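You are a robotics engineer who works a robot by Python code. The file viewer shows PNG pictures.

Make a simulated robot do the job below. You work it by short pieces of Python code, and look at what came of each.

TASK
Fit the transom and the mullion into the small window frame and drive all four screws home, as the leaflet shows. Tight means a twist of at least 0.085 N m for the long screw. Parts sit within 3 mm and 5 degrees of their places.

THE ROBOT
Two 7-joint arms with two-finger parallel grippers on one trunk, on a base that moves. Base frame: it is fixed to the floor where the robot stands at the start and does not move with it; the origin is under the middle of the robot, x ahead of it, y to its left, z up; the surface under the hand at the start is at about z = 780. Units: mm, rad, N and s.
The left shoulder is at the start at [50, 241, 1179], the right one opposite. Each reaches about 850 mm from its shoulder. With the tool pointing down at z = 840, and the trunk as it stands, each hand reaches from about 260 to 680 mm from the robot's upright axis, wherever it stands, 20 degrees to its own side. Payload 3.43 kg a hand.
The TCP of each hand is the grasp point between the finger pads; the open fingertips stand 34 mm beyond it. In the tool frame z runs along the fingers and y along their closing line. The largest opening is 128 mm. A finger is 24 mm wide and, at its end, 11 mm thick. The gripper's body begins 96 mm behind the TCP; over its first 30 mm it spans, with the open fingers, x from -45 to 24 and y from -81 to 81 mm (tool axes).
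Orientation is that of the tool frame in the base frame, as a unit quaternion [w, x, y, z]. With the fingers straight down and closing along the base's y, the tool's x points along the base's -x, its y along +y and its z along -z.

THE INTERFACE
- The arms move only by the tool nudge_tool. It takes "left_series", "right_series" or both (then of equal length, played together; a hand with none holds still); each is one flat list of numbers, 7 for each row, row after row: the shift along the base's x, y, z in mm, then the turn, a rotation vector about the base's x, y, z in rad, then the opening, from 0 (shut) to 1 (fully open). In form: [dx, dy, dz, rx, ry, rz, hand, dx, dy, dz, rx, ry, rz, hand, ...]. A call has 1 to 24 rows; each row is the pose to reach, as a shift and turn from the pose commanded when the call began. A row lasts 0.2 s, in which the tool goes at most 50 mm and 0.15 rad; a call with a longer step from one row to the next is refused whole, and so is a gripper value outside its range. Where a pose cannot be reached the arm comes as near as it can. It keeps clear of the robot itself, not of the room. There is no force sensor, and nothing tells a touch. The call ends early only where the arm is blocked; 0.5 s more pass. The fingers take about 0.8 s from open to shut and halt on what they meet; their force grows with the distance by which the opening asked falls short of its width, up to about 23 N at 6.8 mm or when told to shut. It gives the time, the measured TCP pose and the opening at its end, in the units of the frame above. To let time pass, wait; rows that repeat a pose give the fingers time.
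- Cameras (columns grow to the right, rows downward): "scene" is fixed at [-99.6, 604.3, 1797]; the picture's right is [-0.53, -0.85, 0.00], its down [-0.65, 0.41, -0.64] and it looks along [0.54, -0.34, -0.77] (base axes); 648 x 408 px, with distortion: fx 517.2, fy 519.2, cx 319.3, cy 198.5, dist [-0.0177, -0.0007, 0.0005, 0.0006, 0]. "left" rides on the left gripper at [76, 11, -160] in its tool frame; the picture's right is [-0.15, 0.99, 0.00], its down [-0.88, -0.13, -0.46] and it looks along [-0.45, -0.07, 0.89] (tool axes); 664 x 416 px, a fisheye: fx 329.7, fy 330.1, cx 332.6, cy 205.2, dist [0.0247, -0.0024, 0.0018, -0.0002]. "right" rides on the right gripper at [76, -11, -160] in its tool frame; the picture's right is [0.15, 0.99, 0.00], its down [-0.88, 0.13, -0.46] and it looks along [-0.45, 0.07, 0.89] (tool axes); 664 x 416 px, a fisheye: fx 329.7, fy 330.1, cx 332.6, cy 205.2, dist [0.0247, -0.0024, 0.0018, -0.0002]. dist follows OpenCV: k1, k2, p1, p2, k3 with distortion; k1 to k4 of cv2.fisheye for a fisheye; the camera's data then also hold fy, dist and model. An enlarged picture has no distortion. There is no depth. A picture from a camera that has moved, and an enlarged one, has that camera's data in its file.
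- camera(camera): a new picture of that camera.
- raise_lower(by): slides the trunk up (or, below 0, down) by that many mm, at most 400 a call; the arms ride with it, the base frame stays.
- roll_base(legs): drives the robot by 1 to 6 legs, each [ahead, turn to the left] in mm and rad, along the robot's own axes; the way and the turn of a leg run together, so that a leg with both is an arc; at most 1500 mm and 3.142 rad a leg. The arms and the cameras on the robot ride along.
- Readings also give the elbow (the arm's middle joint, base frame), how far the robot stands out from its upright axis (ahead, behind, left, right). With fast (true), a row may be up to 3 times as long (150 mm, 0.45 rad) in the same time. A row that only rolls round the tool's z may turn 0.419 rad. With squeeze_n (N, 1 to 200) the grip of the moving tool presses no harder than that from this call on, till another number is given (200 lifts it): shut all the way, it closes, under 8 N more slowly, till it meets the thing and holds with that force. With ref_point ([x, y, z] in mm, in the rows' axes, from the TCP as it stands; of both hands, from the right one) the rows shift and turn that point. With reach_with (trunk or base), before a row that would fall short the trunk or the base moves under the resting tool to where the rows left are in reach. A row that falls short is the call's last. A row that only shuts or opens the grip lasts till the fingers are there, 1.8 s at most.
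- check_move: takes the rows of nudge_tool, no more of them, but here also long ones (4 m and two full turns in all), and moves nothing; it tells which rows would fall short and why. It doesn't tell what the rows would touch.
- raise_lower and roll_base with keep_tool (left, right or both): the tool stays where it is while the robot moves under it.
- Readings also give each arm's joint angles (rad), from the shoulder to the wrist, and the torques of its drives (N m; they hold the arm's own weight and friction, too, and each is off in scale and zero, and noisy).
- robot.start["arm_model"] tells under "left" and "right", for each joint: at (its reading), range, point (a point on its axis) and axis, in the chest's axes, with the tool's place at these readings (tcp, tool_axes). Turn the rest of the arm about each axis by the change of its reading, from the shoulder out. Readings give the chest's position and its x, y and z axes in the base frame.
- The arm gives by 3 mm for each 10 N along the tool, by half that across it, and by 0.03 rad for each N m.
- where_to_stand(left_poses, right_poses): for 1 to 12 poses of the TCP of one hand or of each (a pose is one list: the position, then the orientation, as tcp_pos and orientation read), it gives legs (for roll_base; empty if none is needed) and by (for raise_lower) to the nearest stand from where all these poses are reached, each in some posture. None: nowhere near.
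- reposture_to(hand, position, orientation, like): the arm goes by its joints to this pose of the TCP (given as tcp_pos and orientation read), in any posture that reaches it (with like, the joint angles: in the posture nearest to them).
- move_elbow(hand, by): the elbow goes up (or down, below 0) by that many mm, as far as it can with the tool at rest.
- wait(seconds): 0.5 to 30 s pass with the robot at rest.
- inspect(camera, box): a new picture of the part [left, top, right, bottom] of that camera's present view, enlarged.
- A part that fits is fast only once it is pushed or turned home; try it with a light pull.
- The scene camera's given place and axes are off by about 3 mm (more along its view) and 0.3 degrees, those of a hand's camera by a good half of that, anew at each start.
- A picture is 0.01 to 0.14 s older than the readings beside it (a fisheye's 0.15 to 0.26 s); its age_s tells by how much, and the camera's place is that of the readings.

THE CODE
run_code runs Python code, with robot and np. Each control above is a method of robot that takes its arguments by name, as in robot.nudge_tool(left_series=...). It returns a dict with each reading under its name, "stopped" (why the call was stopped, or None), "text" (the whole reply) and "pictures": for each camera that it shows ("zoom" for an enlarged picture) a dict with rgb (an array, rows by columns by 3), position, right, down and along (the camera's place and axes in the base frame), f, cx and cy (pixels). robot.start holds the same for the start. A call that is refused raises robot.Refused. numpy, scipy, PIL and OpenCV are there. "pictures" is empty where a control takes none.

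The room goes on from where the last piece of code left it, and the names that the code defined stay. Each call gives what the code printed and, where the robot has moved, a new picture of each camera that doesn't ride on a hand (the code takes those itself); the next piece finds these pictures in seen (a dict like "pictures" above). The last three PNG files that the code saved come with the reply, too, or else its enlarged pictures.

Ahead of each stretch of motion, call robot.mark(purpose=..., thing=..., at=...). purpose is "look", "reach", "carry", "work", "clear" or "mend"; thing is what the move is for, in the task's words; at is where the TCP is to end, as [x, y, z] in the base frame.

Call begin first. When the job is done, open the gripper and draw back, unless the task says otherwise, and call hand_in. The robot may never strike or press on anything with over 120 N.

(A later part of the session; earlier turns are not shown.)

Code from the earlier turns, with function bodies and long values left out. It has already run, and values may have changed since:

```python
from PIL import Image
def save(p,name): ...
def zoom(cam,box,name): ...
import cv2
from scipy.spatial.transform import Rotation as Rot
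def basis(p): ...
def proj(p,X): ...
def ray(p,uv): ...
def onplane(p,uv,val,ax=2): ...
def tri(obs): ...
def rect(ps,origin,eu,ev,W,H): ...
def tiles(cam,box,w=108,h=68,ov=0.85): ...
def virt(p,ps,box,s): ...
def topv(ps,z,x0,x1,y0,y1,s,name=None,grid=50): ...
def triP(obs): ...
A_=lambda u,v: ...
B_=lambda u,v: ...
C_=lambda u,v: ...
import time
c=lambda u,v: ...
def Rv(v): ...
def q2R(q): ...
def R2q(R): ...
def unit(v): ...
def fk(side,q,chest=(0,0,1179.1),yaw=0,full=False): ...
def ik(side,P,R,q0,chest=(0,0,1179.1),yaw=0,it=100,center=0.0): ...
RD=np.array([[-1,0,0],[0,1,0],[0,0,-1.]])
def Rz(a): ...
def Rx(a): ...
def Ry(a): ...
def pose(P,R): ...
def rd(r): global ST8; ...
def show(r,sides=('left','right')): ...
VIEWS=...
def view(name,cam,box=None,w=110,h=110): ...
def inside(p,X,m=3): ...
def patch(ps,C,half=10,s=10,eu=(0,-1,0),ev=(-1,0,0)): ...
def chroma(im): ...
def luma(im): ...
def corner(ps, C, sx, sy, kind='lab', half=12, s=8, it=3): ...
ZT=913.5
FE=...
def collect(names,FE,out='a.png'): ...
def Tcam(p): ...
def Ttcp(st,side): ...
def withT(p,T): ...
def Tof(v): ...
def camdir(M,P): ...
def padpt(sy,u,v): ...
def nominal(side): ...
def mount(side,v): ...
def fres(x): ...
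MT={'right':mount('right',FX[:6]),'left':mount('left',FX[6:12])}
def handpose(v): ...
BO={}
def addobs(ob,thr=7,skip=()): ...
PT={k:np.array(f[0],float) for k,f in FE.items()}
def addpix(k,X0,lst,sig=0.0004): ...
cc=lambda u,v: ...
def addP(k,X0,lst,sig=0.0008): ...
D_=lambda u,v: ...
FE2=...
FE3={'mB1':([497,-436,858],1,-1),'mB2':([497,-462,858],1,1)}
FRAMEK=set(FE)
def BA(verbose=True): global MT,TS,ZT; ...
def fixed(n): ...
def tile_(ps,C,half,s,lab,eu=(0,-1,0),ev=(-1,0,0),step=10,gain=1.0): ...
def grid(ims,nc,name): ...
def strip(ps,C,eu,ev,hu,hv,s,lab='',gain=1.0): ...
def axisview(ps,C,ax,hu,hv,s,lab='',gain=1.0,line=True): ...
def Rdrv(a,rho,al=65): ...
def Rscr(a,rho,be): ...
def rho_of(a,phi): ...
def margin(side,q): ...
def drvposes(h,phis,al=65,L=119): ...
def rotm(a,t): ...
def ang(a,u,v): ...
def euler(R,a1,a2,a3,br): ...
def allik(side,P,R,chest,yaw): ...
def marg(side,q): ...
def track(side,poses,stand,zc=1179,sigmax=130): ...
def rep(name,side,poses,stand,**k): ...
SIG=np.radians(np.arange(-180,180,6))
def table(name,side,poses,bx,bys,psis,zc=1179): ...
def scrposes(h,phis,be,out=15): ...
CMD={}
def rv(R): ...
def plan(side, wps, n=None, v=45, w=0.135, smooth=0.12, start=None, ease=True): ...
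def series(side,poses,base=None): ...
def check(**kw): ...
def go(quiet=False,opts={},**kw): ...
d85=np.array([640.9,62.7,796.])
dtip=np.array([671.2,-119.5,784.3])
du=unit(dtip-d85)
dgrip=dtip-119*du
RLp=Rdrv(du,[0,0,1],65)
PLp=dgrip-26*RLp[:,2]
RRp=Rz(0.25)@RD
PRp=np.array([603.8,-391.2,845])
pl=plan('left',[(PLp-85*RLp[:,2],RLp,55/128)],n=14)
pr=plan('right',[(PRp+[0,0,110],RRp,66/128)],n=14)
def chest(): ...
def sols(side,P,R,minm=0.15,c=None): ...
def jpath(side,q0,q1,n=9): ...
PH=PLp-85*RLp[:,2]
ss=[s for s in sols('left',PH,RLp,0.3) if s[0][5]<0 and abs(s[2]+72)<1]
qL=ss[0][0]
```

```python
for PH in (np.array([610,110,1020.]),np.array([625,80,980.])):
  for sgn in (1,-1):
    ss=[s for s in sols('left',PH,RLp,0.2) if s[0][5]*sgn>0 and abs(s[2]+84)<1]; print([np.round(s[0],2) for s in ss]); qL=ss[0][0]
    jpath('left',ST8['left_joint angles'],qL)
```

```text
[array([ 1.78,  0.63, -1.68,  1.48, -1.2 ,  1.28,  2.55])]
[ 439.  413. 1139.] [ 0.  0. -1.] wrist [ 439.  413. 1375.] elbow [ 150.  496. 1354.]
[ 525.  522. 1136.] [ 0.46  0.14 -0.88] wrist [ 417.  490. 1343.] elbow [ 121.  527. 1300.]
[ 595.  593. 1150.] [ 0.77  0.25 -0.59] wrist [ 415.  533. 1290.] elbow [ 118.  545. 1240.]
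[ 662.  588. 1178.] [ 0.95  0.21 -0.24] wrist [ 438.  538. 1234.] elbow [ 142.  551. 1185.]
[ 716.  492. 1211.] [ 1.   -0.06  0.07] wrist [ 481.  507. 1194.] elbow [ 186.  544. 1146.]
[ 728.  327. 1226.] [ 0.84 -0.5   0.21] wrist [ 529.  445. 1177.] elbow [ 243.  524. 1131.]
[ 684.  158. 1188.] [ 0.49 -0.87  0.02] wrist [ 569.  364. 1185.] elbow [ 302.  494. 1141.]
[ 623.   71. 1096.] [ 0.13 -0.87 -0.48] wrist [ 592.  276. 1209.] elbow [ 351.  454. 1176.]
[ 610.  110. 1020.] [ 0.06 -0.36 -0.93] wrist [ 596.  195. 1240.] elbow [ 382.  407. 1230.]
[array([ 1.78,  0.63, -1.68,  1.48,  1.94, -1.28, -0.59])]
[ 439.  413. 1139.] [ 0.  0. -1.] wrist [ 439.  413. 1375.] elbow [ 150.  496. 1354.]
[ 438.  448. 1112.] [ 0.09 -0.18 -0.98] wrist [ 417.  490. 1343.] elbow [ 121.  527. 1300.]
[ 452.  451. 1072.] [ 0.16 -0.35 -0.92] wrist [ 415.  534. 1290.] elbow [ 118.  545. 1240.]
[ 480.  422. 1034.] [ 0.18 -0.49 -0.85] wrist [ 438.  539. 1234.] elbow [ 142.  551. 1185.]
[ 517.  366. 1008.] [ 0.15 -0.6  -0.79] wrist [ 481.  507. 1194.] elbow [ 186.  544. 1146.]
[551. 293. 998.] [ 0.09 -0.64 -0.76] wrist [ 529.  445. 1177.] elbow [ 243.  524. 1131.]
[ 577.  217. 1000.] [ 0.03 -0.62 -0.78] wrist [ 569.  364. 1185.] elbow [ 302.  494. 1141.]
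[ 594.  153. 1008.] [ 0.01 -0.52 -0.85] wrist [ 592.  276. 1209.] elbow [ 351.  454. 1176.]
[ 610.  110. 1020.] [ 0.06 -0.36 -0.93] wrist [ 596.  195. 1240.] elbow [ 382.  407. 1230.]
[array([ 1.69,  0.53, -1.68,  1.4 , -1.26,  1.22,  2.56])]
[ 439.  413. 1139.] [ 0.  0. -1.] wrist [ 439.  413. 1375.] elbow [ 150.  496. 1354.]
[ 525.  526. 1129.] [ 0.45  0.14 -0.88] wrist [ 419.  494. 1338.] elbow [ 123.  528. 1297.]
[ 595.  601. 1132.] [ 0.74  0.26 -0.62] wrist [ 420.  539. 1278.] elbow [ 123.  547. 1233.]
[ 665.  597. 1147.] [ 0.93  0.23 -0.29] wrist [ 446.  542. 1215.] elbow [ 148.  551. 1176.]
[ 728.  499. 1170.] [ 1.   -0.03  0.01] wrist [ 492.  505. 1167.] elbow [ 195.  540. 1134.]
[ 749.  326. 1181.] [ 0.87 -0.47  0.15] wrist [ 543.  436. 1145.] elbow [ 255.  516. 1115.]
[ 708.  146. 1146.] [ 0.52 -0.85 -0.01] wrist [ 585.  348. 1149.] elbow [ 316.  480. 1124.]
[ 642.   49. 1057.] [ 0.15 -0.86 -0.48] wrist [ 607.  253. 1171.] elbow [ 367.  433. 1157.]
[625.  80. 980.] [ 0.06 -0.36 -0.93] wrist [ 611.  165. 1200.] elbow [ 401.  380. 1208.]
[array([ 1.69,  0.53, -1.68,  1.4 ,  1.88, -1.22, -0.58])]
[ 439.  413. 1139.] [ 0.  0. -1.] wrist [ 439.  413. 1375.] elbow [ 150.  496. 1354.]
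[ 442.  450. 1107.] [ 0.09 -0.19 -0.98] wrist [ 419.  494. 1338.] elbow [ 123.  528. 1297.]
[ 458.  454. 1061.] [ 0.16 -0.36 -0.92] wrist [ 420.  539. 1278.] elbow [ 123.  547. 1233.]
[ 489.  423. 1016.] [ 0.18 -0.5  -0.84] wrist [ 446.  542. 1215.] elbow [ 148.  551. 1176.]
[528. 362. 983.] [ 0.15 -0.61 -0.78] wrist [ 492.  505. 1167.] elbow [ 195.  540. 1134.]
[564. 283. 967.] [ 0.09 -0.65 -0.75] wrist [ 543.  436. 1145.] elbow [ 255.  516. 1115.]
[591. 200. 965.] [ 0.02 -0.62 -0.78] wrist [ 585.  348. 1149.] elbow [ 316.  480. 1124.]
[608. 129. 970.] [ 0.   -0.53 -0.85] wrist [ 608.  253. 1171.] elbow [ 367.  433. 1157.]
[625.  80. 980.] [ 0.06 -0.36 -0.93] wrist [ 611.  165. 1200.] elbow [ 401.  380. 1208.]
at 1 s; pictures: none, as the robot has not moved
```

```python
def track(side,poses,stand,zc=1179,sigmax=150,br=0,sigrange=None):
    Q=[];D=[]
    for P,R in poses:
        q,d=allik(side,P,R,np.array([stand[0],stand[1],zc]),np.radians(stand[2])); D.append(round(d))
        if q is None: return None,D,None
        Q.append(q.reshape(-1,7))
    sg=np.degrees(SIG); ok=np.tile(np.abs(sg)<=sigmax if sigrange is None else (sg>=sigrange[0])&(sg<=sigrange[1]),4)
    f=lambda q:np.where(ok&(q[:,5]*br>=0)&(q[:,1]<1.9),marg(side,q),-9)
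    best=f(Q[0]); back=[]
    for i in range(1,len(Q)):
        dist=np.abs(Q[i][:,None]-Q[i-1][None]).max(-1); sc=np.where(dist<0.6,best[None]-0.01*dist,-9); j=sc.argmax(1); back.append(j)
        best=np.minimum(sc.max(1),f(Q[i]))
    k=best.argmax(); path=[k]
    for j in back[::-1]: path.append(j[path[-1]])
    path=path[::-1]
    return best.max(),D,[(np.round(Q[i][k],2),int(round(np.degrees(SIG[k%len(SIG)])))) for i,k in enumerate(path)]
for br in (1,-1):
    print('branch',br)
    for stand in [(75,50,-10),(75,100,-20),(75,150,0)]: rep('left drv','left',drvposes('left',np.linspace(-10,85,11)),stand,br=br,sigrange=(-150,10))
    rep('right drv','left',drvposes('right',np.linspace(-90,5,11)),(75,-20,-90),br=br,zc=1225)
    rep('right drv','left',drvposes('right',np.linspace(-50,45,11)),(75,-100,-90),br=br,zc=1225)
    rep('rear drv','left',drvposes('rear',np.linspace(-48,48,11)),(75,-20,-80),br=br,zc=1179)
    rep('front drv','left',drvposes('front',np.linspace(-90,5,11)),(-250,-100,0),br=br,sigrange=(-150,10))
```

```text
branch 1
left drv (75, 50, -10) margin 0.41 d 556 556 443 ((array([ 1.74,  1.21, -2.05,  0.99, -0.92,  1.55,  1.47]), -72), (array([ 0.83,  1.65, -1.91,  1.65,  1.23,  1.02, -1.39]), -36))
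left drv (75, 100, -20) margin 0.42 d 508 508 407 ((array([-0.55,  1.62,  0.32,  1.31, -1.02,  1.5 ,  1.64]), -78), (array([-0.39,  0.1 ,  1.1 ,  1.81, -1.33,  1.11,  0.23]), -150))
left drv (75, 150, 0) margin 0.55 d 542 542 398 ((array([ 1.69,  0.86, -1.98,  1.09, -0.89,  1.43,  1.7 ]), -72), (array([-0.27,  0.31,  0.4 ,  1.86, -1.46,  0.74,  0.33]), -150))
right drv (75, -20, -90) margin 0.16 d 563 563 549 ((array([ 0.55, -0.18,  0.55,  0.93,  1.17,  1.69,  0.21]), 150), (array([ 1.26,  0.06,  1.4 ,  1.04,  1.57,  1.85, -1.15]), 108))
right drv (75, -100, -90) margin 0.07 d 424 601 601 ((array([ 1.68,  0.95, -2.32,  1.74, -1.83,  1.83,  1.03]), -60), (array([ 1.43,  1.01, -2.42,  0.5 , -0.46,  1.94, -0.9 ]), -36))
rear drv (75, -20, -80) margin 0.18 d 574 574 571 ((array([1.6 , 0.74, 2.21, 0.83, 0.3 , 1.66, 0.3 ]), 54), (array([ 2.69,  1.41,  1.51,  0.86,  0.99,  1.83, -0.83]), 30))
front drv (-250, -100, 0) margin -0.07 d 397 397 334 ((array([-0.17,  0.38, -0.09,  1.86, -1.27,  0.95, -3.06]), -150), (array([ 0.92,  0.31, -1.13,  2.12, -2.54,  2.05, -1.84]), -126))
branch -1
left drv (75, 50, -10) margin 0.07 d 556 556 443 ((array([ 1.19,  1.21, -1.16,  0.99,  1.86, -1.73, -1.58]), -96), (array([-0.29,  0.3 ,  0.89,  1.65,  1.83, -1.09, -2.93]), -150))
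left drv (75, 100, -20) margin 0.09 d 508 508 407 ((array([-0.55,  1.62,  0.32,  1.31,  2.12, -1.5 , -1.5 ]), -78), (array([-0.39,  0.1 ,  1.1 ,  1.81,  1.81, -1.11, -2.91]), -150))
left drv (75, 150, 0) margin 0.19 d 542 542 398 ((array([ 1.69,  0.86, -1.98,  1.09,  2.26, -1.43, -1.44]), -72), (array([-0.27,  0.31,  0.4 ,  1.86,  1.69, -0.74, -2.81]), -150))
right drv (75, -20, -90) margin -9.0 d 563 563 549 ((array([ 3.62,  3.1 , -3.07,  0.93,  1.63,  1.92,  0.17]), -180), (array([ 3.94,  2.71, -2.75,  1.04,  2.91,  2.33, -0.72]), -180))
right drv (75, -100, -90) margin 0.02 d 424 601 601 ((array([ 0.43, -0.29,  0.6 ,  1.74, -1.45, -1.68,  2.45]), 150), (array([ 1.45,  0.7 ,  2.52,  0.5 , -2.4 , -1.98,  1.9 ]), 42))
rear drv (75, -20, -80) margin -0.07 d 574 574 571 ((array([-1.18,  1.86,  0.23,  0.83,  2.08, -1.88, -2.28]), -36), (array([-0.72,  0.89,  1.46,  0.86,  1.68, -2.05, -3.07]), -132))
front drv (-250, -100, 0) margin 0.61 d 397 397 334 ((array([-0.16,  0.46, -0.16,  1.86,  1.96, -0.87,  0.05]), -144), (array([ 1.77,  0.35, -1.93,  2.12,  1.16, -1.4 ,  1.82]), -72))
at 1 s; pictures: none, as the robot has not moved
```

```python
def resync(side,r=None,g=None):
    r=r or ST8; CMD[side]=[np.array(r[side+'_tcp_pos'],float),q2R(r[side+'_orientation']),CMD[side][2] if g is None else g]
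def repost(side,P,R,like):
    r=robot.reposture_to(hand=side,position=[float(v) for v in P],orientation=R2q(R),like=[float(v) for v in like]); rd(r)
    CMD[side]=[np.array(P,float),R.copy(),CMD[side][2]]
    print(r['text'].split('\n')[0],r['stopped'],'pos',r[side+'_tcp_pos'],'err',np.round(np.array(r[side+'_tcp_pos'])-P,1),np.round(rv(q2R(r[side+'_orientation'])@R.T),4),'q',r[side+'_joint angles'],'elbow',r[side+'_elbow'],'chest',r['chest position']); return r
robot.mark(purpose='reach',thing='transom',at=[604,-391,845])
pr=plan('right',[(PRp+[0,0,110],RRp,66/128)],n=13)
r=go(right=pr)
robot.mark(purpose='reach',thing='screwdriver',at=[650,7,816])
r=repost('left',np.array([628,72,975.]),RLp,[1.69,0.53,-1.68,1.4,1.88,-1.22,-0.58])
p=robot.camera(camera='right')['pictures']['right']; save(p,'r.png'); p=robot.camera(camera='left')['pictures']['left']; save(p,'l.png')
```

```text
right t 5.0 pos [603.5, -390.2, 954.9] err [-0.3  1.  -0.1] [ 0.     -0.004  -0.0024] gap 65.9 q [1.691, 0.965, -1.716, 1.354, -1.494, 1.536, -2.763] tq [12.78, -0.53, 7.18, -0.22, -0.03, -0.18, 0.16] elbow [317.0, -480.2, 1200.3] chest [74.4, -0.1, 1178.3]
t: 9.0 None pos [628.9, 72.2, 976.2] err [0.9 0.2 1.2] [0.0001 0.0048 0.0057] q [1.646, 0.503, -1.63, 1.375, 1.838, -1.243, -0.564] elbow [405.5, 371.9, 1200.8] chest [75.1, 0.0, 1178.7]
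at 9 s; pictures: scene, r.png, l.png
```

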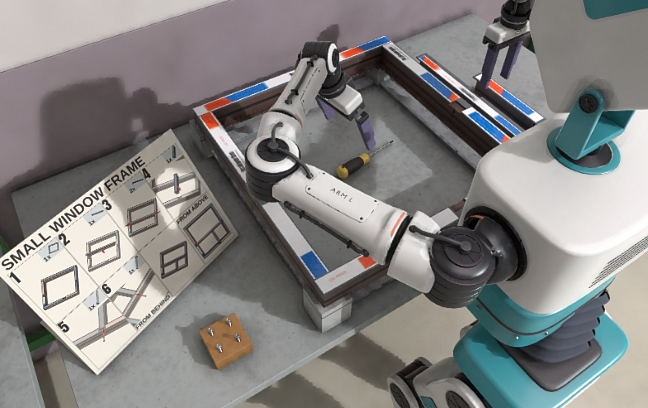

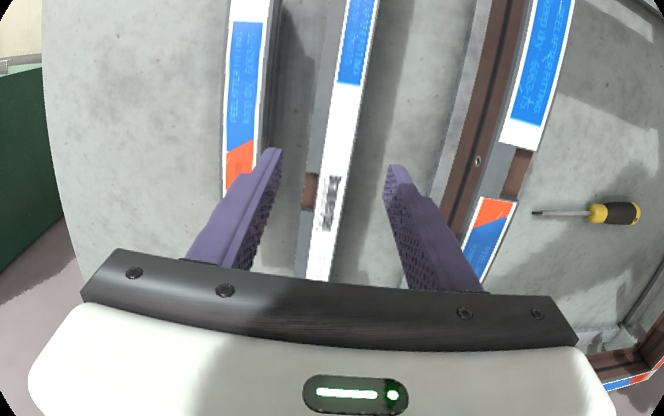

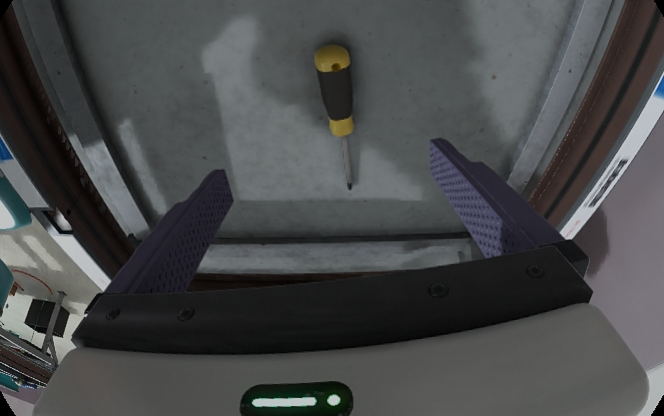

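```python
view('R2','right',[200,0,660,290]); view('L2','left',[280,30,400,230]); VIEWS['L2']['ps']+=tiles('left',[10,150,130,270],w=110,h=110)
view('S2','scene',[180,30,560,320])
def guess(n):
    v=VIEWS[n]; v['T']=TS if v['cam']=='scene' else handpose(v)@MT[v['cam']]
def collect(names,FE,out='a.png',nc=14):
    ims=[]; obs={}
    for n in names:
        v=VIEWS[n]
        if 'T' not in v: guess(n)
        ps=fixed(n); v['pc']=withT(v['p'],v['T'])
        for k,f in FE.items():
            X=PT.get(k,np.array(f[0],float))
            if not any(inside(p,X) for p in ps[1:] or ps): continue
            C,e,im=corner(ps,X,f[1],f[2],*f[3:]); im=im.copy()
            cv2.drawMarker(im,(64,64),(0,255,0),cv2.MARKER_CROSS,12,1); cv2.putText(im,'%s %s'%(n,k),(2,12),0,0.45,(0,255,0),1); cv2.putText(im,'%.1f %.1f'%(e,np.linalg.norm(C-X)),(2,124),0,0.45,(0,255,0),1)
            if e>3: ims.append(im); obs[n,k]=(C,e)
    if ims: grid(ims,nc,out)
    return obs
PT['mB1']=np.array([512,-463.5,833.5]); PT['mB2']=np.array([512,-490,833.5])
for k in list(BO):
    if k[1] in('mB1','mB2'): del BO[k]
FEX={'rW1':([569,-244.8,ZT],-1,-1,'tape'),'rW2':([569,-279,ZT],-1,1,'tape'),'rW3':([611.6,-244.8,ZT],1,-1,'tape'),'rW4':([611.6,-279,ZT],1,1,'tape'),
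'lW1':([567.2,336,ZT],-1,-1,'tape'),'lW2':([567.2,301.8,ZT],-1,1,'tape'),'lW3':([611.2,336,ZT],1,-1,'tape'),'lW4':([611.2,301.8,ZT],1,1,'tape'),
'fW1':([312.3,-6.3,ZT],1,1,'tape'),'fW2':([346.6,-6.3,ZT],-1,1,'tape'),'fW3':([312.3,-56.4,ZT],1,-1,'tape'),'fW4':([346.6,-56.4,ZT],-1,-1,'tape')}
for k in ('rW3','rW4'): del FEX[k]
ALLF={**FE,**FEX,**FE2,**FE3}
ob=collect(['S2','R2','L2'],ALLF); obx=collect(['S0','R0','L0','R1','L1'],{**FEX,**FE3},'b.png')
ims=[tile_(fixed('L2'),[671,-119,785],12,20,'L2 tip',gain=1.5),tile_(fixed('R2'),[671,-119,785],12,20,'R2 tip'),tile_(fixed('L2'),[644,68,809],12,20,'L2 hang',gain=1.5),tile_(fixed('R2'),[589.6,-281.9,893],12,20,'R2 hole',eu=(1,0,0),ev=(0,0,-1),gain=1.4)]
grid(ims,4,'c.png')
```

```text
at 9 s; pictures: a.png, b.png, c.png
```

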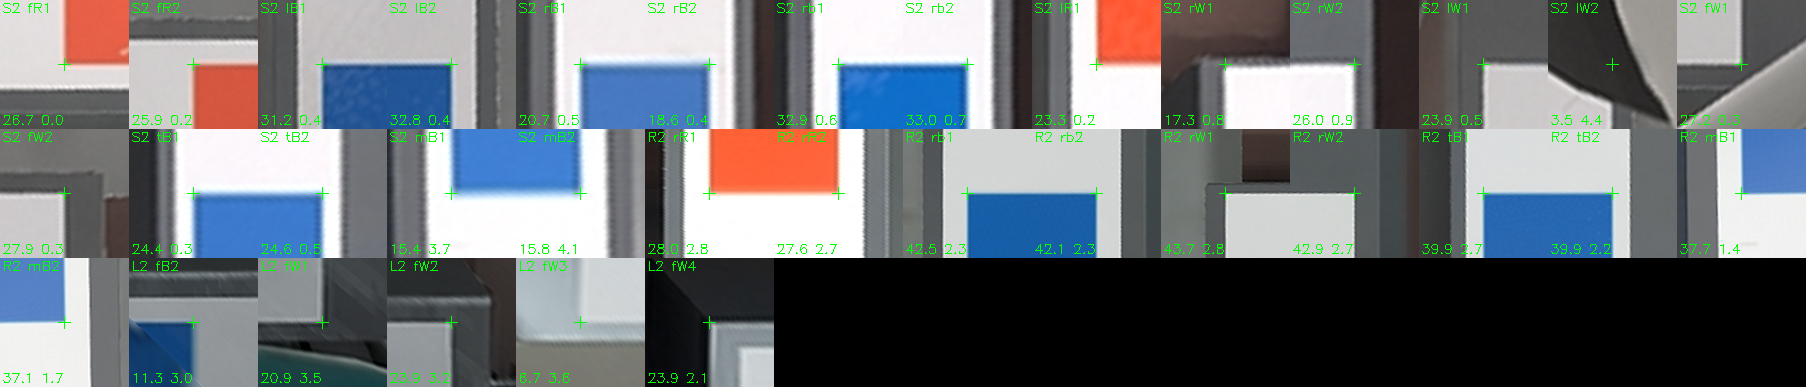

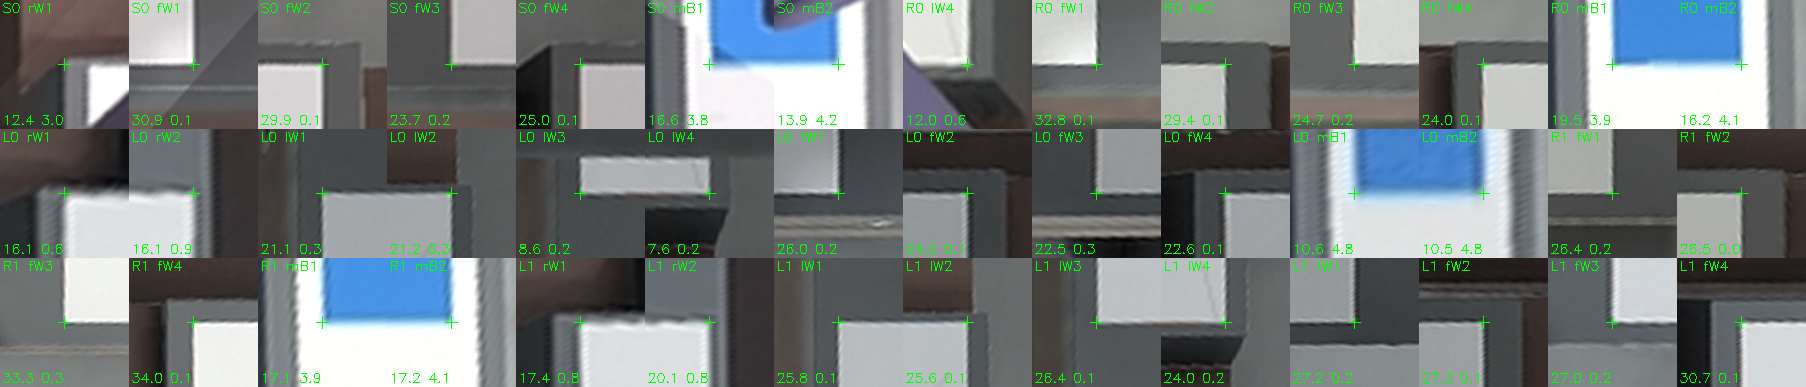

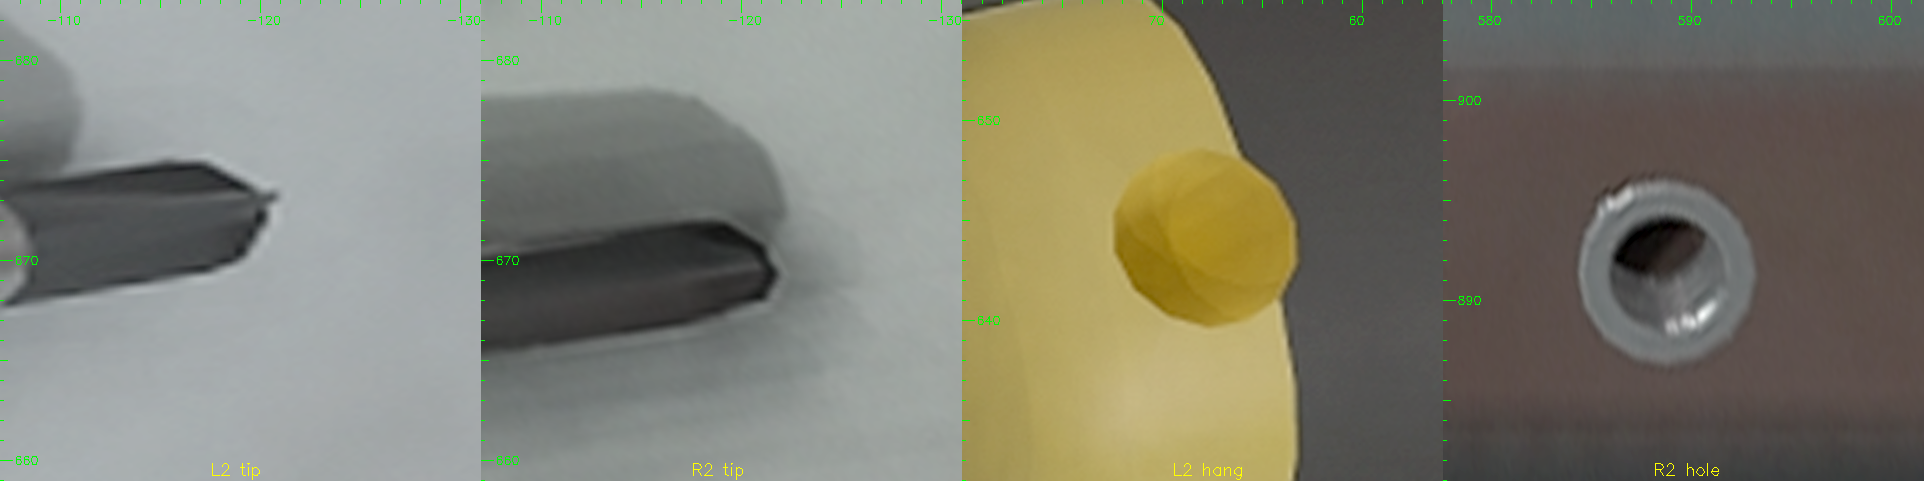

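```python
for k,f in FEX.items(): PT.setdefault(k,np.array(f[0],float)); FRAMEK.add(k)
addobs(ob,thr=10); addobs(obx,thr=10,skip=[('S0','rW1'),('R0','lW4')])
def tp(C,half,s,u,v,eu=(0,-1,0),ev=(-1,0,0)): return np.array(C,float)+(u/s-half)*np.array(eu)+(v/s-half)*np.array(ev)
def addX(n,k,X,sig=0.0005):
    PT.setdefault(k,np.array(X,float)); BO[n,k]=(camdir(VIEWS[n]['T'],X),sig)
addX('L2','tip',tp([671,-119,785],12,20,266,212),0.001); addX('R2','tip',tp([671,-119,785],12,20,776-481,273),0.001); addX('L2','hang',tp([644,68,809],12,20,1206-962,237),0.001)
holeR_obs=tp([589.6,-281.9,893],12,20,1667-1443,271,(1,0,0),(0,0,-1)); addX('R2','holeR',holeR_obs)
t0=time.time(); BA(); print(time.time()-t0)
```

```text
cost 81.4153836577288 ZT 909.5578553442322 0.8094249060502162 scene [-1.6671 -0.6717 -3.969   0.002   0.0005  0.0011] [1.043  0.7623 1.3191 0.0006 0.0009 0.0006]
mounts [ 1.0385 -1.0472 -0.7408  0.0004 -0.0038  0.0007 -2.294   2.4296  2.8144 -0.0008 -0.0037 -0.0011]
L0 [ 0.5653 -0.2549  0.3626 -0.001   0.0005  0.0001]
L1 [-1.3073  0.2311  0.2811 -0.0002 -0.0001 -0.0006]
L2 [-0.0381 -0.2991 -0.9784 -0.0006 -0.0002  0.0001]
R0 [ 0.4981  0.0642 -0.7342 -0.0002  0.0001  0.0003]
R1 [-1.3764 -0.0897  1.0716 -0.0006 -0.0004 -0.0006]
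R2 [ 1.3706  0.3747  0.0657  0.0004 -0.0005 -0.0007]
blk0 [418.9  489.08 812.65] [('S0', 0.4), ('L0', 0.17)]
blk1 [339.19 568.02 814.01] [('S0', 0.29), ('L0', 0.13)]
blk2 [339.81 489.27 813.55] [('S0', 0.39), ('L0', 0.16)]
blk3 [339.45 489.19 779.22] [('S0', 0.08), ('L0', 0.04)]
fB1 [315.26  60.51 909.55] [('S0', 0.09), ('R0', 0.09), ('L0', 0.1), ('R1', 0.08), ('L1', 0.06)]
fB2 [343.23  60.52 909.55] [('S0', 0.08), ('R0', 0.07), ('L0', 0.11), ('R1', 0.15), ('L1', 0.06), ('L2', 0.45)]
fR1 [315.12 236.58 909.56] [('S0', 0.05), ('R0', 0.04), ('L0', 0.03), ('R1', 0.12), ('L1', 0.1), ('S2', 0.01)]
fR2 [343.05 236.6  909.56] [('S0', 0.09), ('R0', 0.01), ('L0', 0.06), ('R1', 0.11), ('L1', 0.12), ('S2', 0.11)]
fW1 [312.2   -6.22 909.59] [('S2', 0.1), ('L2', 0.41), ('S0', 0.07), ('R0', 0.04), ('L0', 0.02), ('R1', 0.12), ('L1', 0.09)]
fW2 [346.31  -6.22 909.58] [('S2', 0.11), ('L2', 0.28), ('S0', 0.04), ('R0', 0.07), ('L0', 0.05), ('R1', 0.13), ('L1', 0.02)]
fW3 [312.28 -56.34 909.56] [('S0', 0.06), ('R0', 0.06), ('L0', 0.01), ('R1', 0.09), ('L1', 0.04)]
fW4 [346.44 -56.32 909.5 ] [('L2', 5.02), ('S0', 0.07), ('R0', 0.2), ('L0', 0.11), ('R1', 0.02), ('L1', 0.11)]
fr1 [ 315.53 -226.22  909.56] [('S0', 0.13), ('R0', 0.12), ('R1', 0.08)]
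fr2 [ 343.47 -226.23  909.56] [('S0', 0.11), ('R0', 0.15), ('R1', 0.11)]
hang [643.96  67.91 809.48] [('R0', 0.59), ('S0', 0.33), ('R1', 0.69), ('L2', 0.3)]
holeF [309.25 -32.65 893.37] [('R0', 0.09), ('S0', 0.22)]
holeR [ 590.34 -281.81  891.93] [('R2', 0.0)]
lB1 [409.11 332.37 909.56] [('R0', 0.08), ('L0', 0.07), ('R1', 0.05), ('L1', 0.03), ('S2', 0.15)]
lB2 [409.13 304.4  909.56] [('R0', 0.1), ('L0', 0.08), ('R1', 0.07), ('L1', 0.02), ('S2', 0.15)]
lR1 [851.46 332.87 909.56] [('S0', 0.06), ('S2', 0.06)]
lW1 [567.02 335.63 909.56] [('S2', 0.18), ('L0', 0.08), ('L1', 0.08)]
lW2 [567.04 301.56 909.56] [('L0', 0.09), ('L1', 0.08)]
lW3 [611.05 335.75 909.56] [('L1', 0.0)]
lW4 [611.11 301.69 909.56] [('L1', 0.0)]
lf1 [ 583.63  818.62 1018.06] [('S0', 0.72), ('L0', 0.38)]
lf2 [461.62 769.9  792.69] [('S0', 0.66), ('L0', 0.36)]
lf3 [573.08 489.98 792.37] [('S0', 0.74), ('L0', 0.34)]
mB1 [ 515.12 -462.55  834.99] [('S2', 0.08), ('R2', 0.02), ('S0', 0.04), ('R0', 0.1), ('L0', 0.4), ('R1', 0.01)]
mB2 [ 515.3  -488.45  834.96] [('S2', 0.09), ('R2', 0.05), ('S0', 0.09), ('R0', 0.05), ('L0', 0.36), ('R1', 0.08)]
rB1 [ 742.11 -248.19  909.56] [('S0', 0.12), ('L1', 0.15), ('S2', 0.1)]
rB2 [ 742.11 -276.11  909.56] [('S0', 0.09), ('L1', 0.08), ('S2', 0.08)]
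rR1 [ 374.34 -248.65  909.56] [('R0', 0.08), ('R1', 0.07), ('R2', 0.04)]
rR2 [ 374.34 -276.53  909.57] [('S0', 0.08), ('R0', 0.07), ('R1', 0.01), ('R2', 0.05)]
rW1 [ 567.96 -245.44  909.55] [('S2', 0.11), ('R2', 0.12), ('L0', 0.33), ('L1', 0.1)]
rW2 [ 567.92 -279.56  909.56] [('S2', 0.04), ('R2', 0.04), ('L0', 0.09), ('L1', 0.06)]
rb1 [ 550.05 -248.53  909.56] [('L0', 0.24), ('L1', 0.29), ('S2', 0.09), ('R2', 0.01)]
rb2 [ 550.04 -276.48  909.55] [('L0', 0.04), ('L1', 0.38), ('S2', 0.11), ('R2', 0.01)]
tB1 [ 558.7  -375.46  834.84] [('S0', 0.07), ('R0', 0.29), ('R1', 0.1), ('S2', 0.06), ('R2', 0.13)]
tB2 [ 558.73 -395.13  834.72] [('S0', 0.11), ('R0', 0.11), ('R1', 0.1), ('S2', 0.02), ('R2', 0.01)]
tR1 [ 383.14 -375.67  834.88] [('S0', 0.07), ('R0', 0.09), ('R1', 0.1)]
tR2 [ 383.04 -395.07  835.18] [('S0', 0.01), ('R0', 0.04), ('R1', 0.04)]
tip [ 672.12 -120.16  784.28] [('R0', 0.8), ('S0', 0.41), ('R1', 0.76), ('L2', 1.07), ('R2', 1.07)]
10.534301042556763
at 9 s; pictures: none, as the robot has not moved
```

```python
del BO['L2','fW4']
ZB=834.9
ims=[tile_(fixed('R1'),[325,-392,ZB],30,8,'R1 tr near',gain=1.4),tile_(fixed('S2'),[880,-392,ZB],30,8,'S2 tr far',gain=1.4),tile_(fixed('R2'),[664,-392,ZB],30,8,'R2 tr notch',gain=1.4),tile_(fixed('R1'),[715,-475,ZB],30,8,'R1 mu far',gain=1.4),
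tile_(fixed('R2'),[589,-262,ZT],30,8,'R2 right',gain=1.4),tile_(fixed('L1'),[589,318,ZT],30,8,'L1 left',gain=1.4),tile_(fixed('R1'),[490,-475,ZB],30,8,'R1 mu near',gain=1.4),tile_(fixed('R1'),[329,-32,ZT],30,8,'R1 front',gain=1.4)]
grid(ims,4,'a.png')
Cc=dtip-100*du
ims=[axisview(fixed(n),Cc,du,110,22,8,n,1.4) for n in ('L2','R1','R2')]
print([i[1] for i in ims]); grid([i[0] for i in ims],1,'b.png')
ims=[strip(fixed(n),[603,-456,810],(1,0,0),(0,0,-1),140,35,6,n,2.0) for n in ('R1','S2','R0')]+[strip(fixed(n),[603,-461,810],(1,0,0),(0,0,-1),140,35,6,n,2.0) for n in ('R2',)]
grid(ims,1,'c.png')
```

```text
[array([-0.9863, -0.1648,  0.0114]), array([-0.852 , -0.1088, -0.5122]), array([-0.8732, -0.1148, -0.4736])]
at 9 s; pictures: a.png, b.png, c.png
```

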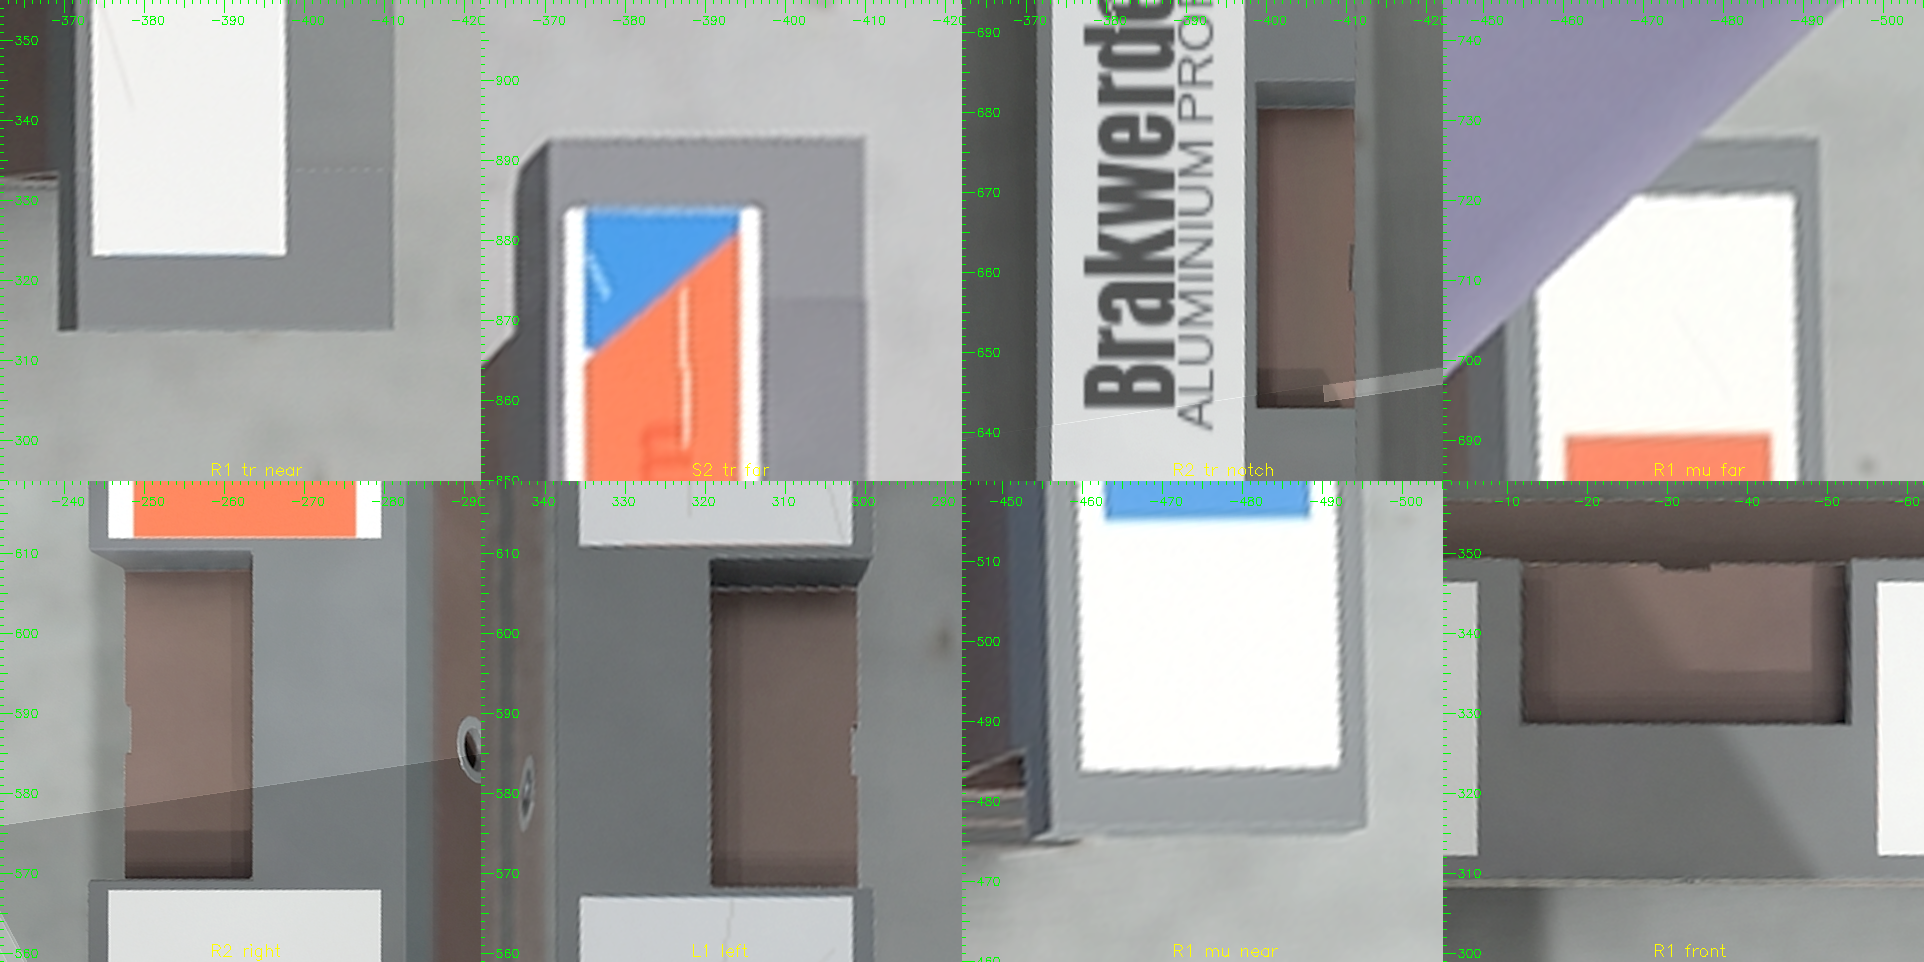

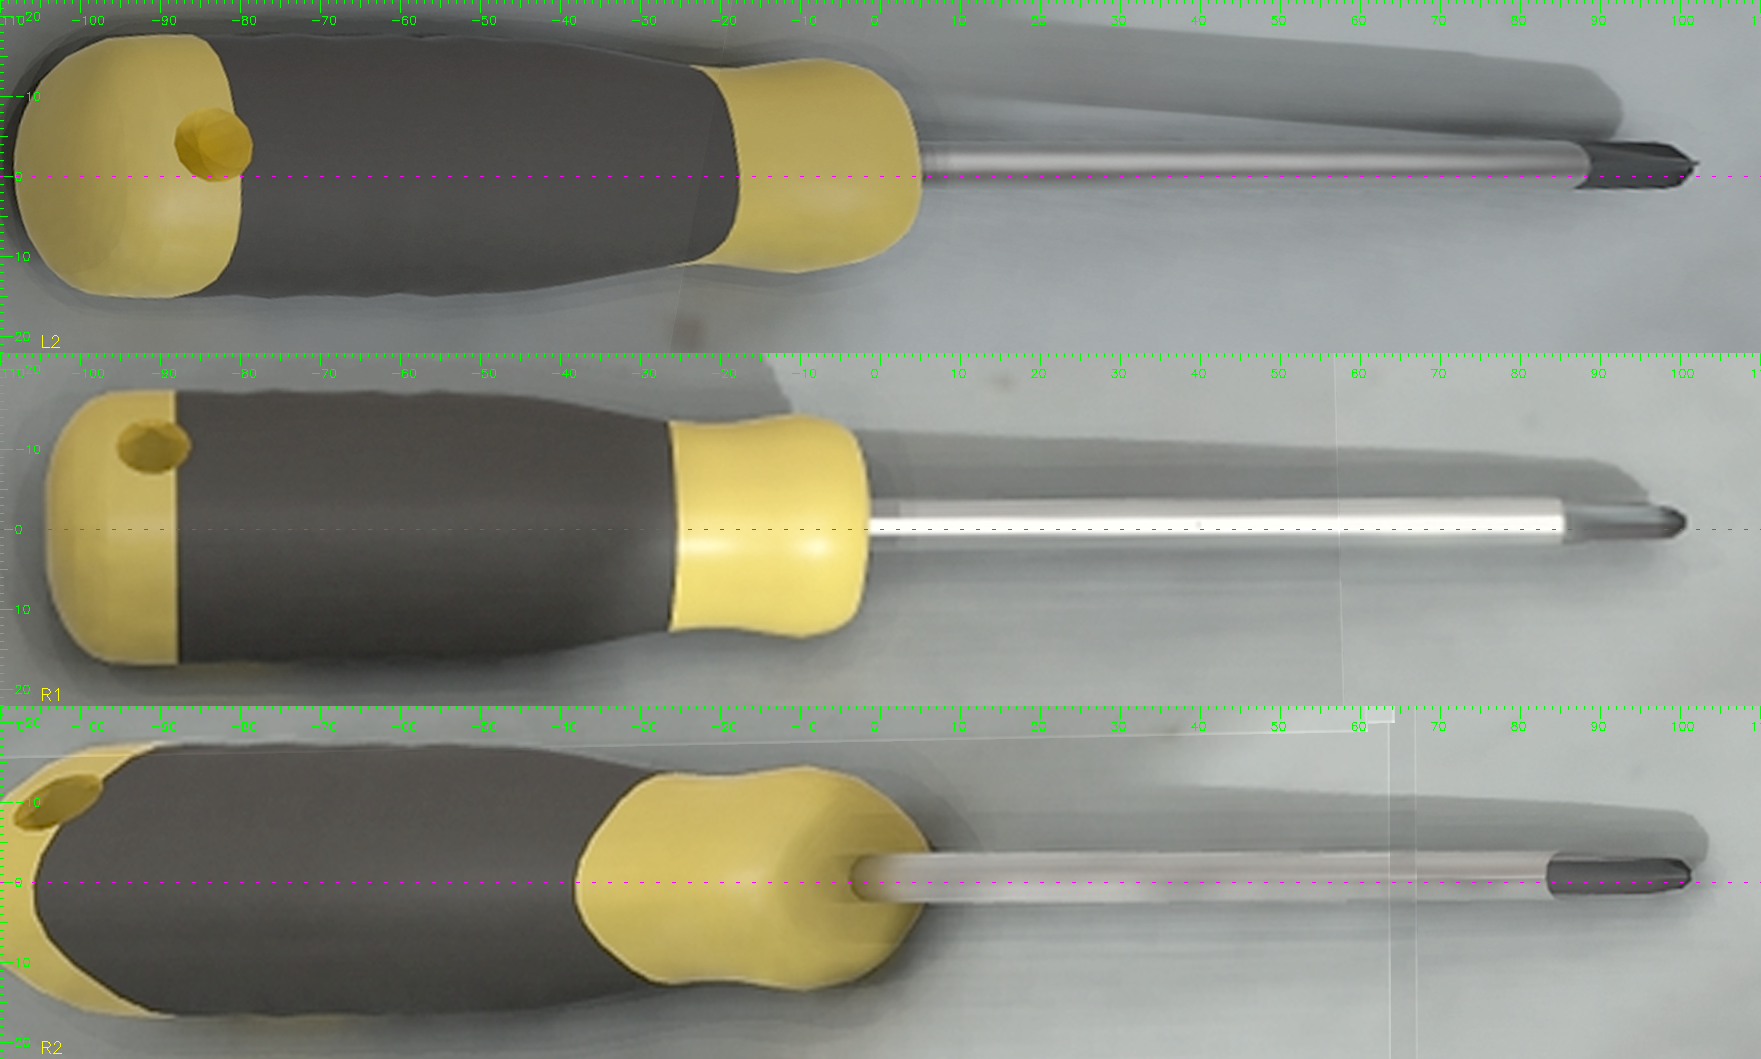

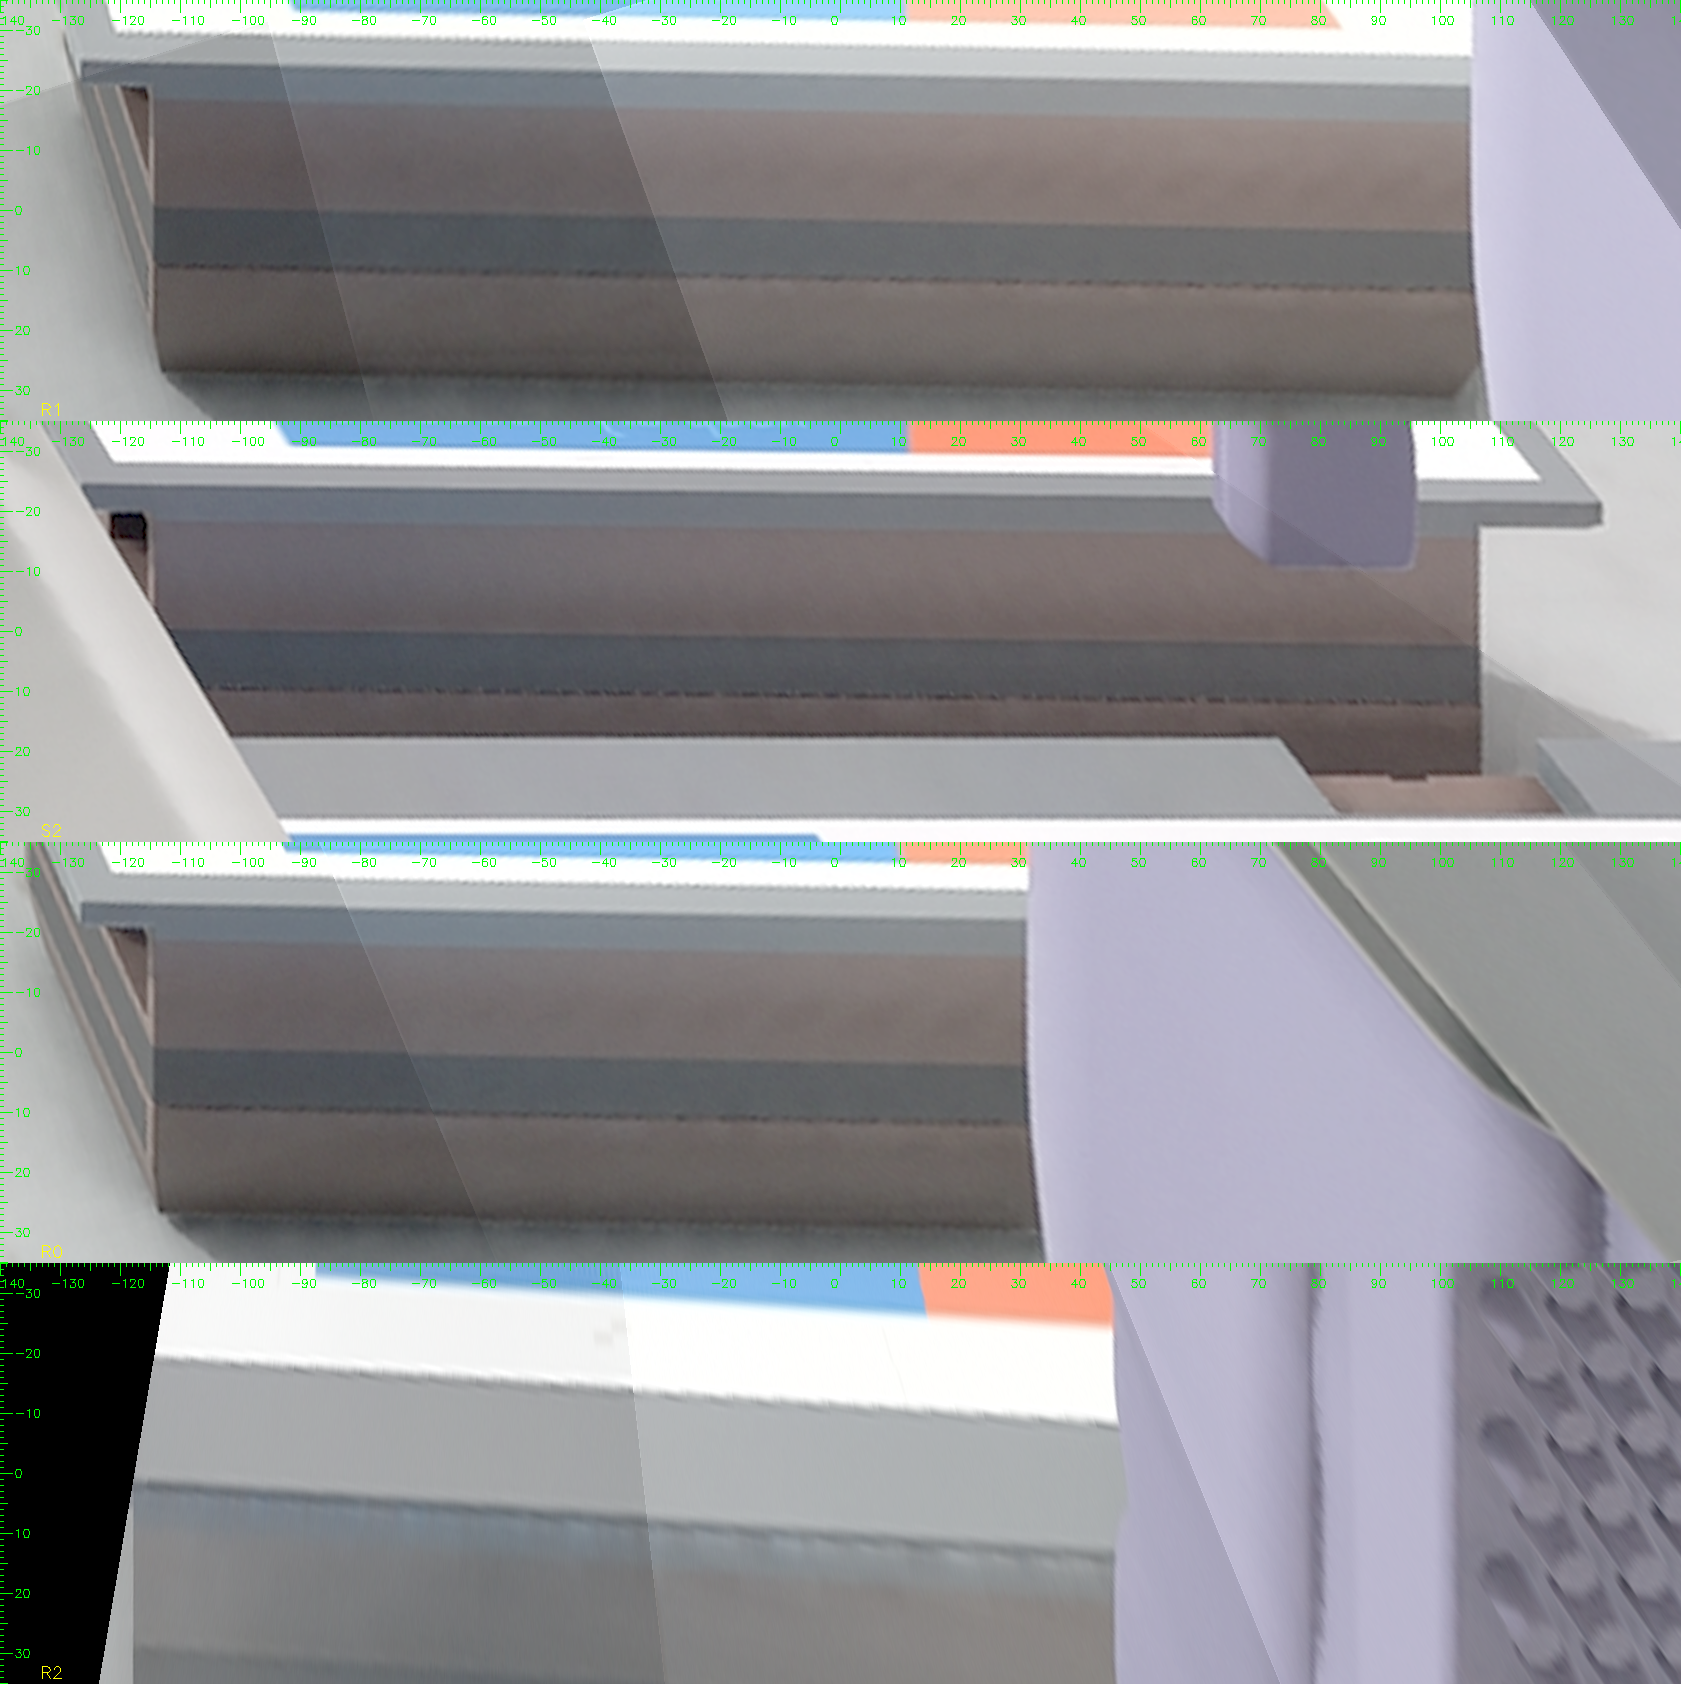

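```python
for side,n in (('left','L2'),('right','R2')):
    H=VIEWS[n]['H']; print(side,H[:3,3]-CMD[side][0],rv(H[:3,:3]@CMD[side][1].T))
du=unit([0.1637,-0.9845,-0.078]); dgrip=np.array([653.3,-3.1,792.5]); DRV0=(dgrip.copy(),du.copy())
RLp=Rdrv(du,[0,0,1],65); PLp=dgrip-26*RLp[:,2]
RRp=Rz(0.1)@RD; PRp=np.array([603.4,-391.3,828])
pl=plan('left',[(PLp-60*RLp[:,2],RLp,56/128),(PLp,RLp,50/128)],n=8); pr=plan('right',[(PRp,RRp,60/128)],n=8)
check(left=pl,right=pr)
robot.mark(purpose='reach',thing='screwdriver and transom',at=[float(v) for v in PLp])
r=go(left=pl,right=pr)
p=robot.camera(camera='right')['pictures']['right']; save(p,'r.png'); p=robot.camera(camera='left')['pictures']['left']; save(p,'l.png')
```

```text
left [ 1.2655 -0.0796 -0.9221] [0.0005 0.0046 0.0055]
right [2.1495 0.4352 0.8396] [ 0.0014 -0.0032 -0.0003]
every row is in reach
left t 11.7 pos [652.1, 6.0, 816.8] err [ 0.3  0.1 -0. ] [-0.0024 -0.0009 -0.0021] gap 50.4 q [1.363, 0.211, -1.7, 1.007, 1.717, -1.025, -0.677] tq [13.52, -0.49, 7.01, 0.86, 0.19, 0.24, -0.19] elbow [426.7, 287.0, 1113.4] chest [74.7, 0.8, 1180.2]
right t 11.7 pos [604.3, -390.4, 828.1] err [0.9 0.9 0.1] [-0.004  -0.004   0.0023] gap 59.8 q [1.443, 0.911, -1.754, 1.271, -1.567, 1.274, -2.777] tq [13.9, 1.7, 6.88, -0.05, 0.01, -0.08, 0.14] elbow [326.5, -472.1, 1152.9] chest [74.7, 0.8, 1180.2]
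at 12 s; pictures: scene, r.png, l.png
```

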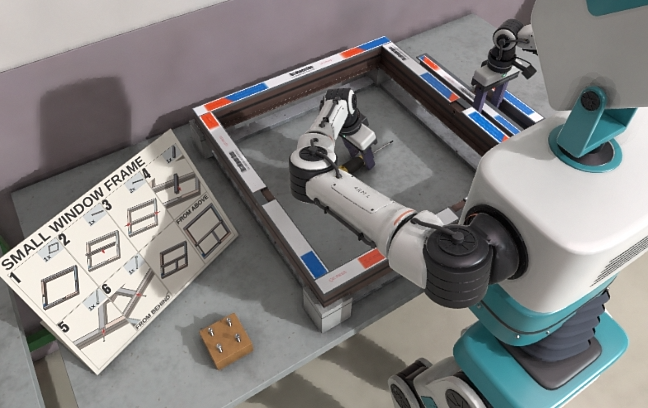

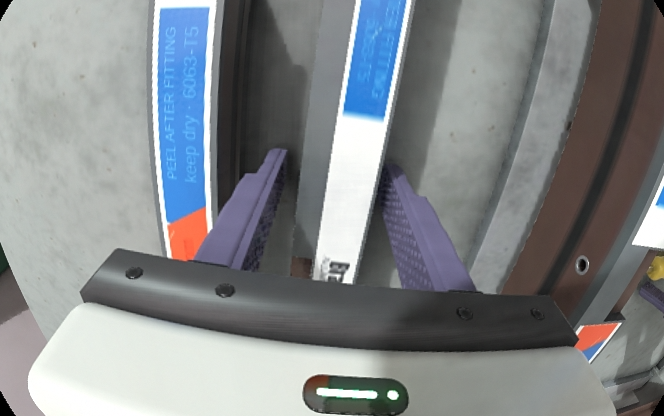

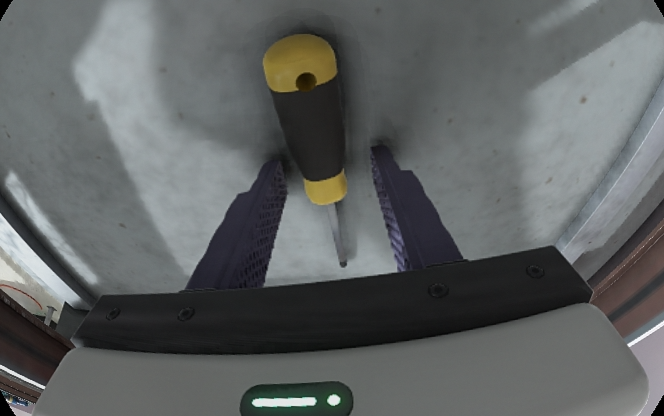

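```python
def toolpics(side,box=None,lst=None):
    ps=[robot.inspect(camera=side,box=b)['pictures']['zoom'] for b in (lst or [box])]
    return [withT(p,MT[side]) for p in ps]
def around(side,Ptool,half=30):
    p=withT(VIEWS['L1' if side=='left' else 'R1']['p'],MT[side]); u,v=proj(p,np.array(Ptool,float))
    u=min(max(u,half),664-half); v=min(max(v,half),416-half); return [int(u-half),int(v-half),int(u+half),int(v+half)]
al=np.radians(65); U0=np.array([-np.sin(al),0,np.cos(al)]); G0=np.array([0,0,26.])
ps=toolpics('left',lst=[[240,20,380,160],[260,120,400,260],[290,190,400,300]])
im,ev=axisview(ps,G0+19*U0,U0,115,28,8,'L tool',1.6); Image.fromarray(im).save('a.png')
view('R3','right',[140,0,660,330]); ob=collect(['R3'],ALLF,'b.png')
view('S3','scene',[230,100,400,240]); guess('S3'); Image.fromarray(tile_(fixed('S3'),[589,318,ZT],30,8,'S3 left',gain=1.4)).save('c.png')
```

```text
at 12 s; pictures: a.png, b.png, c.png
```

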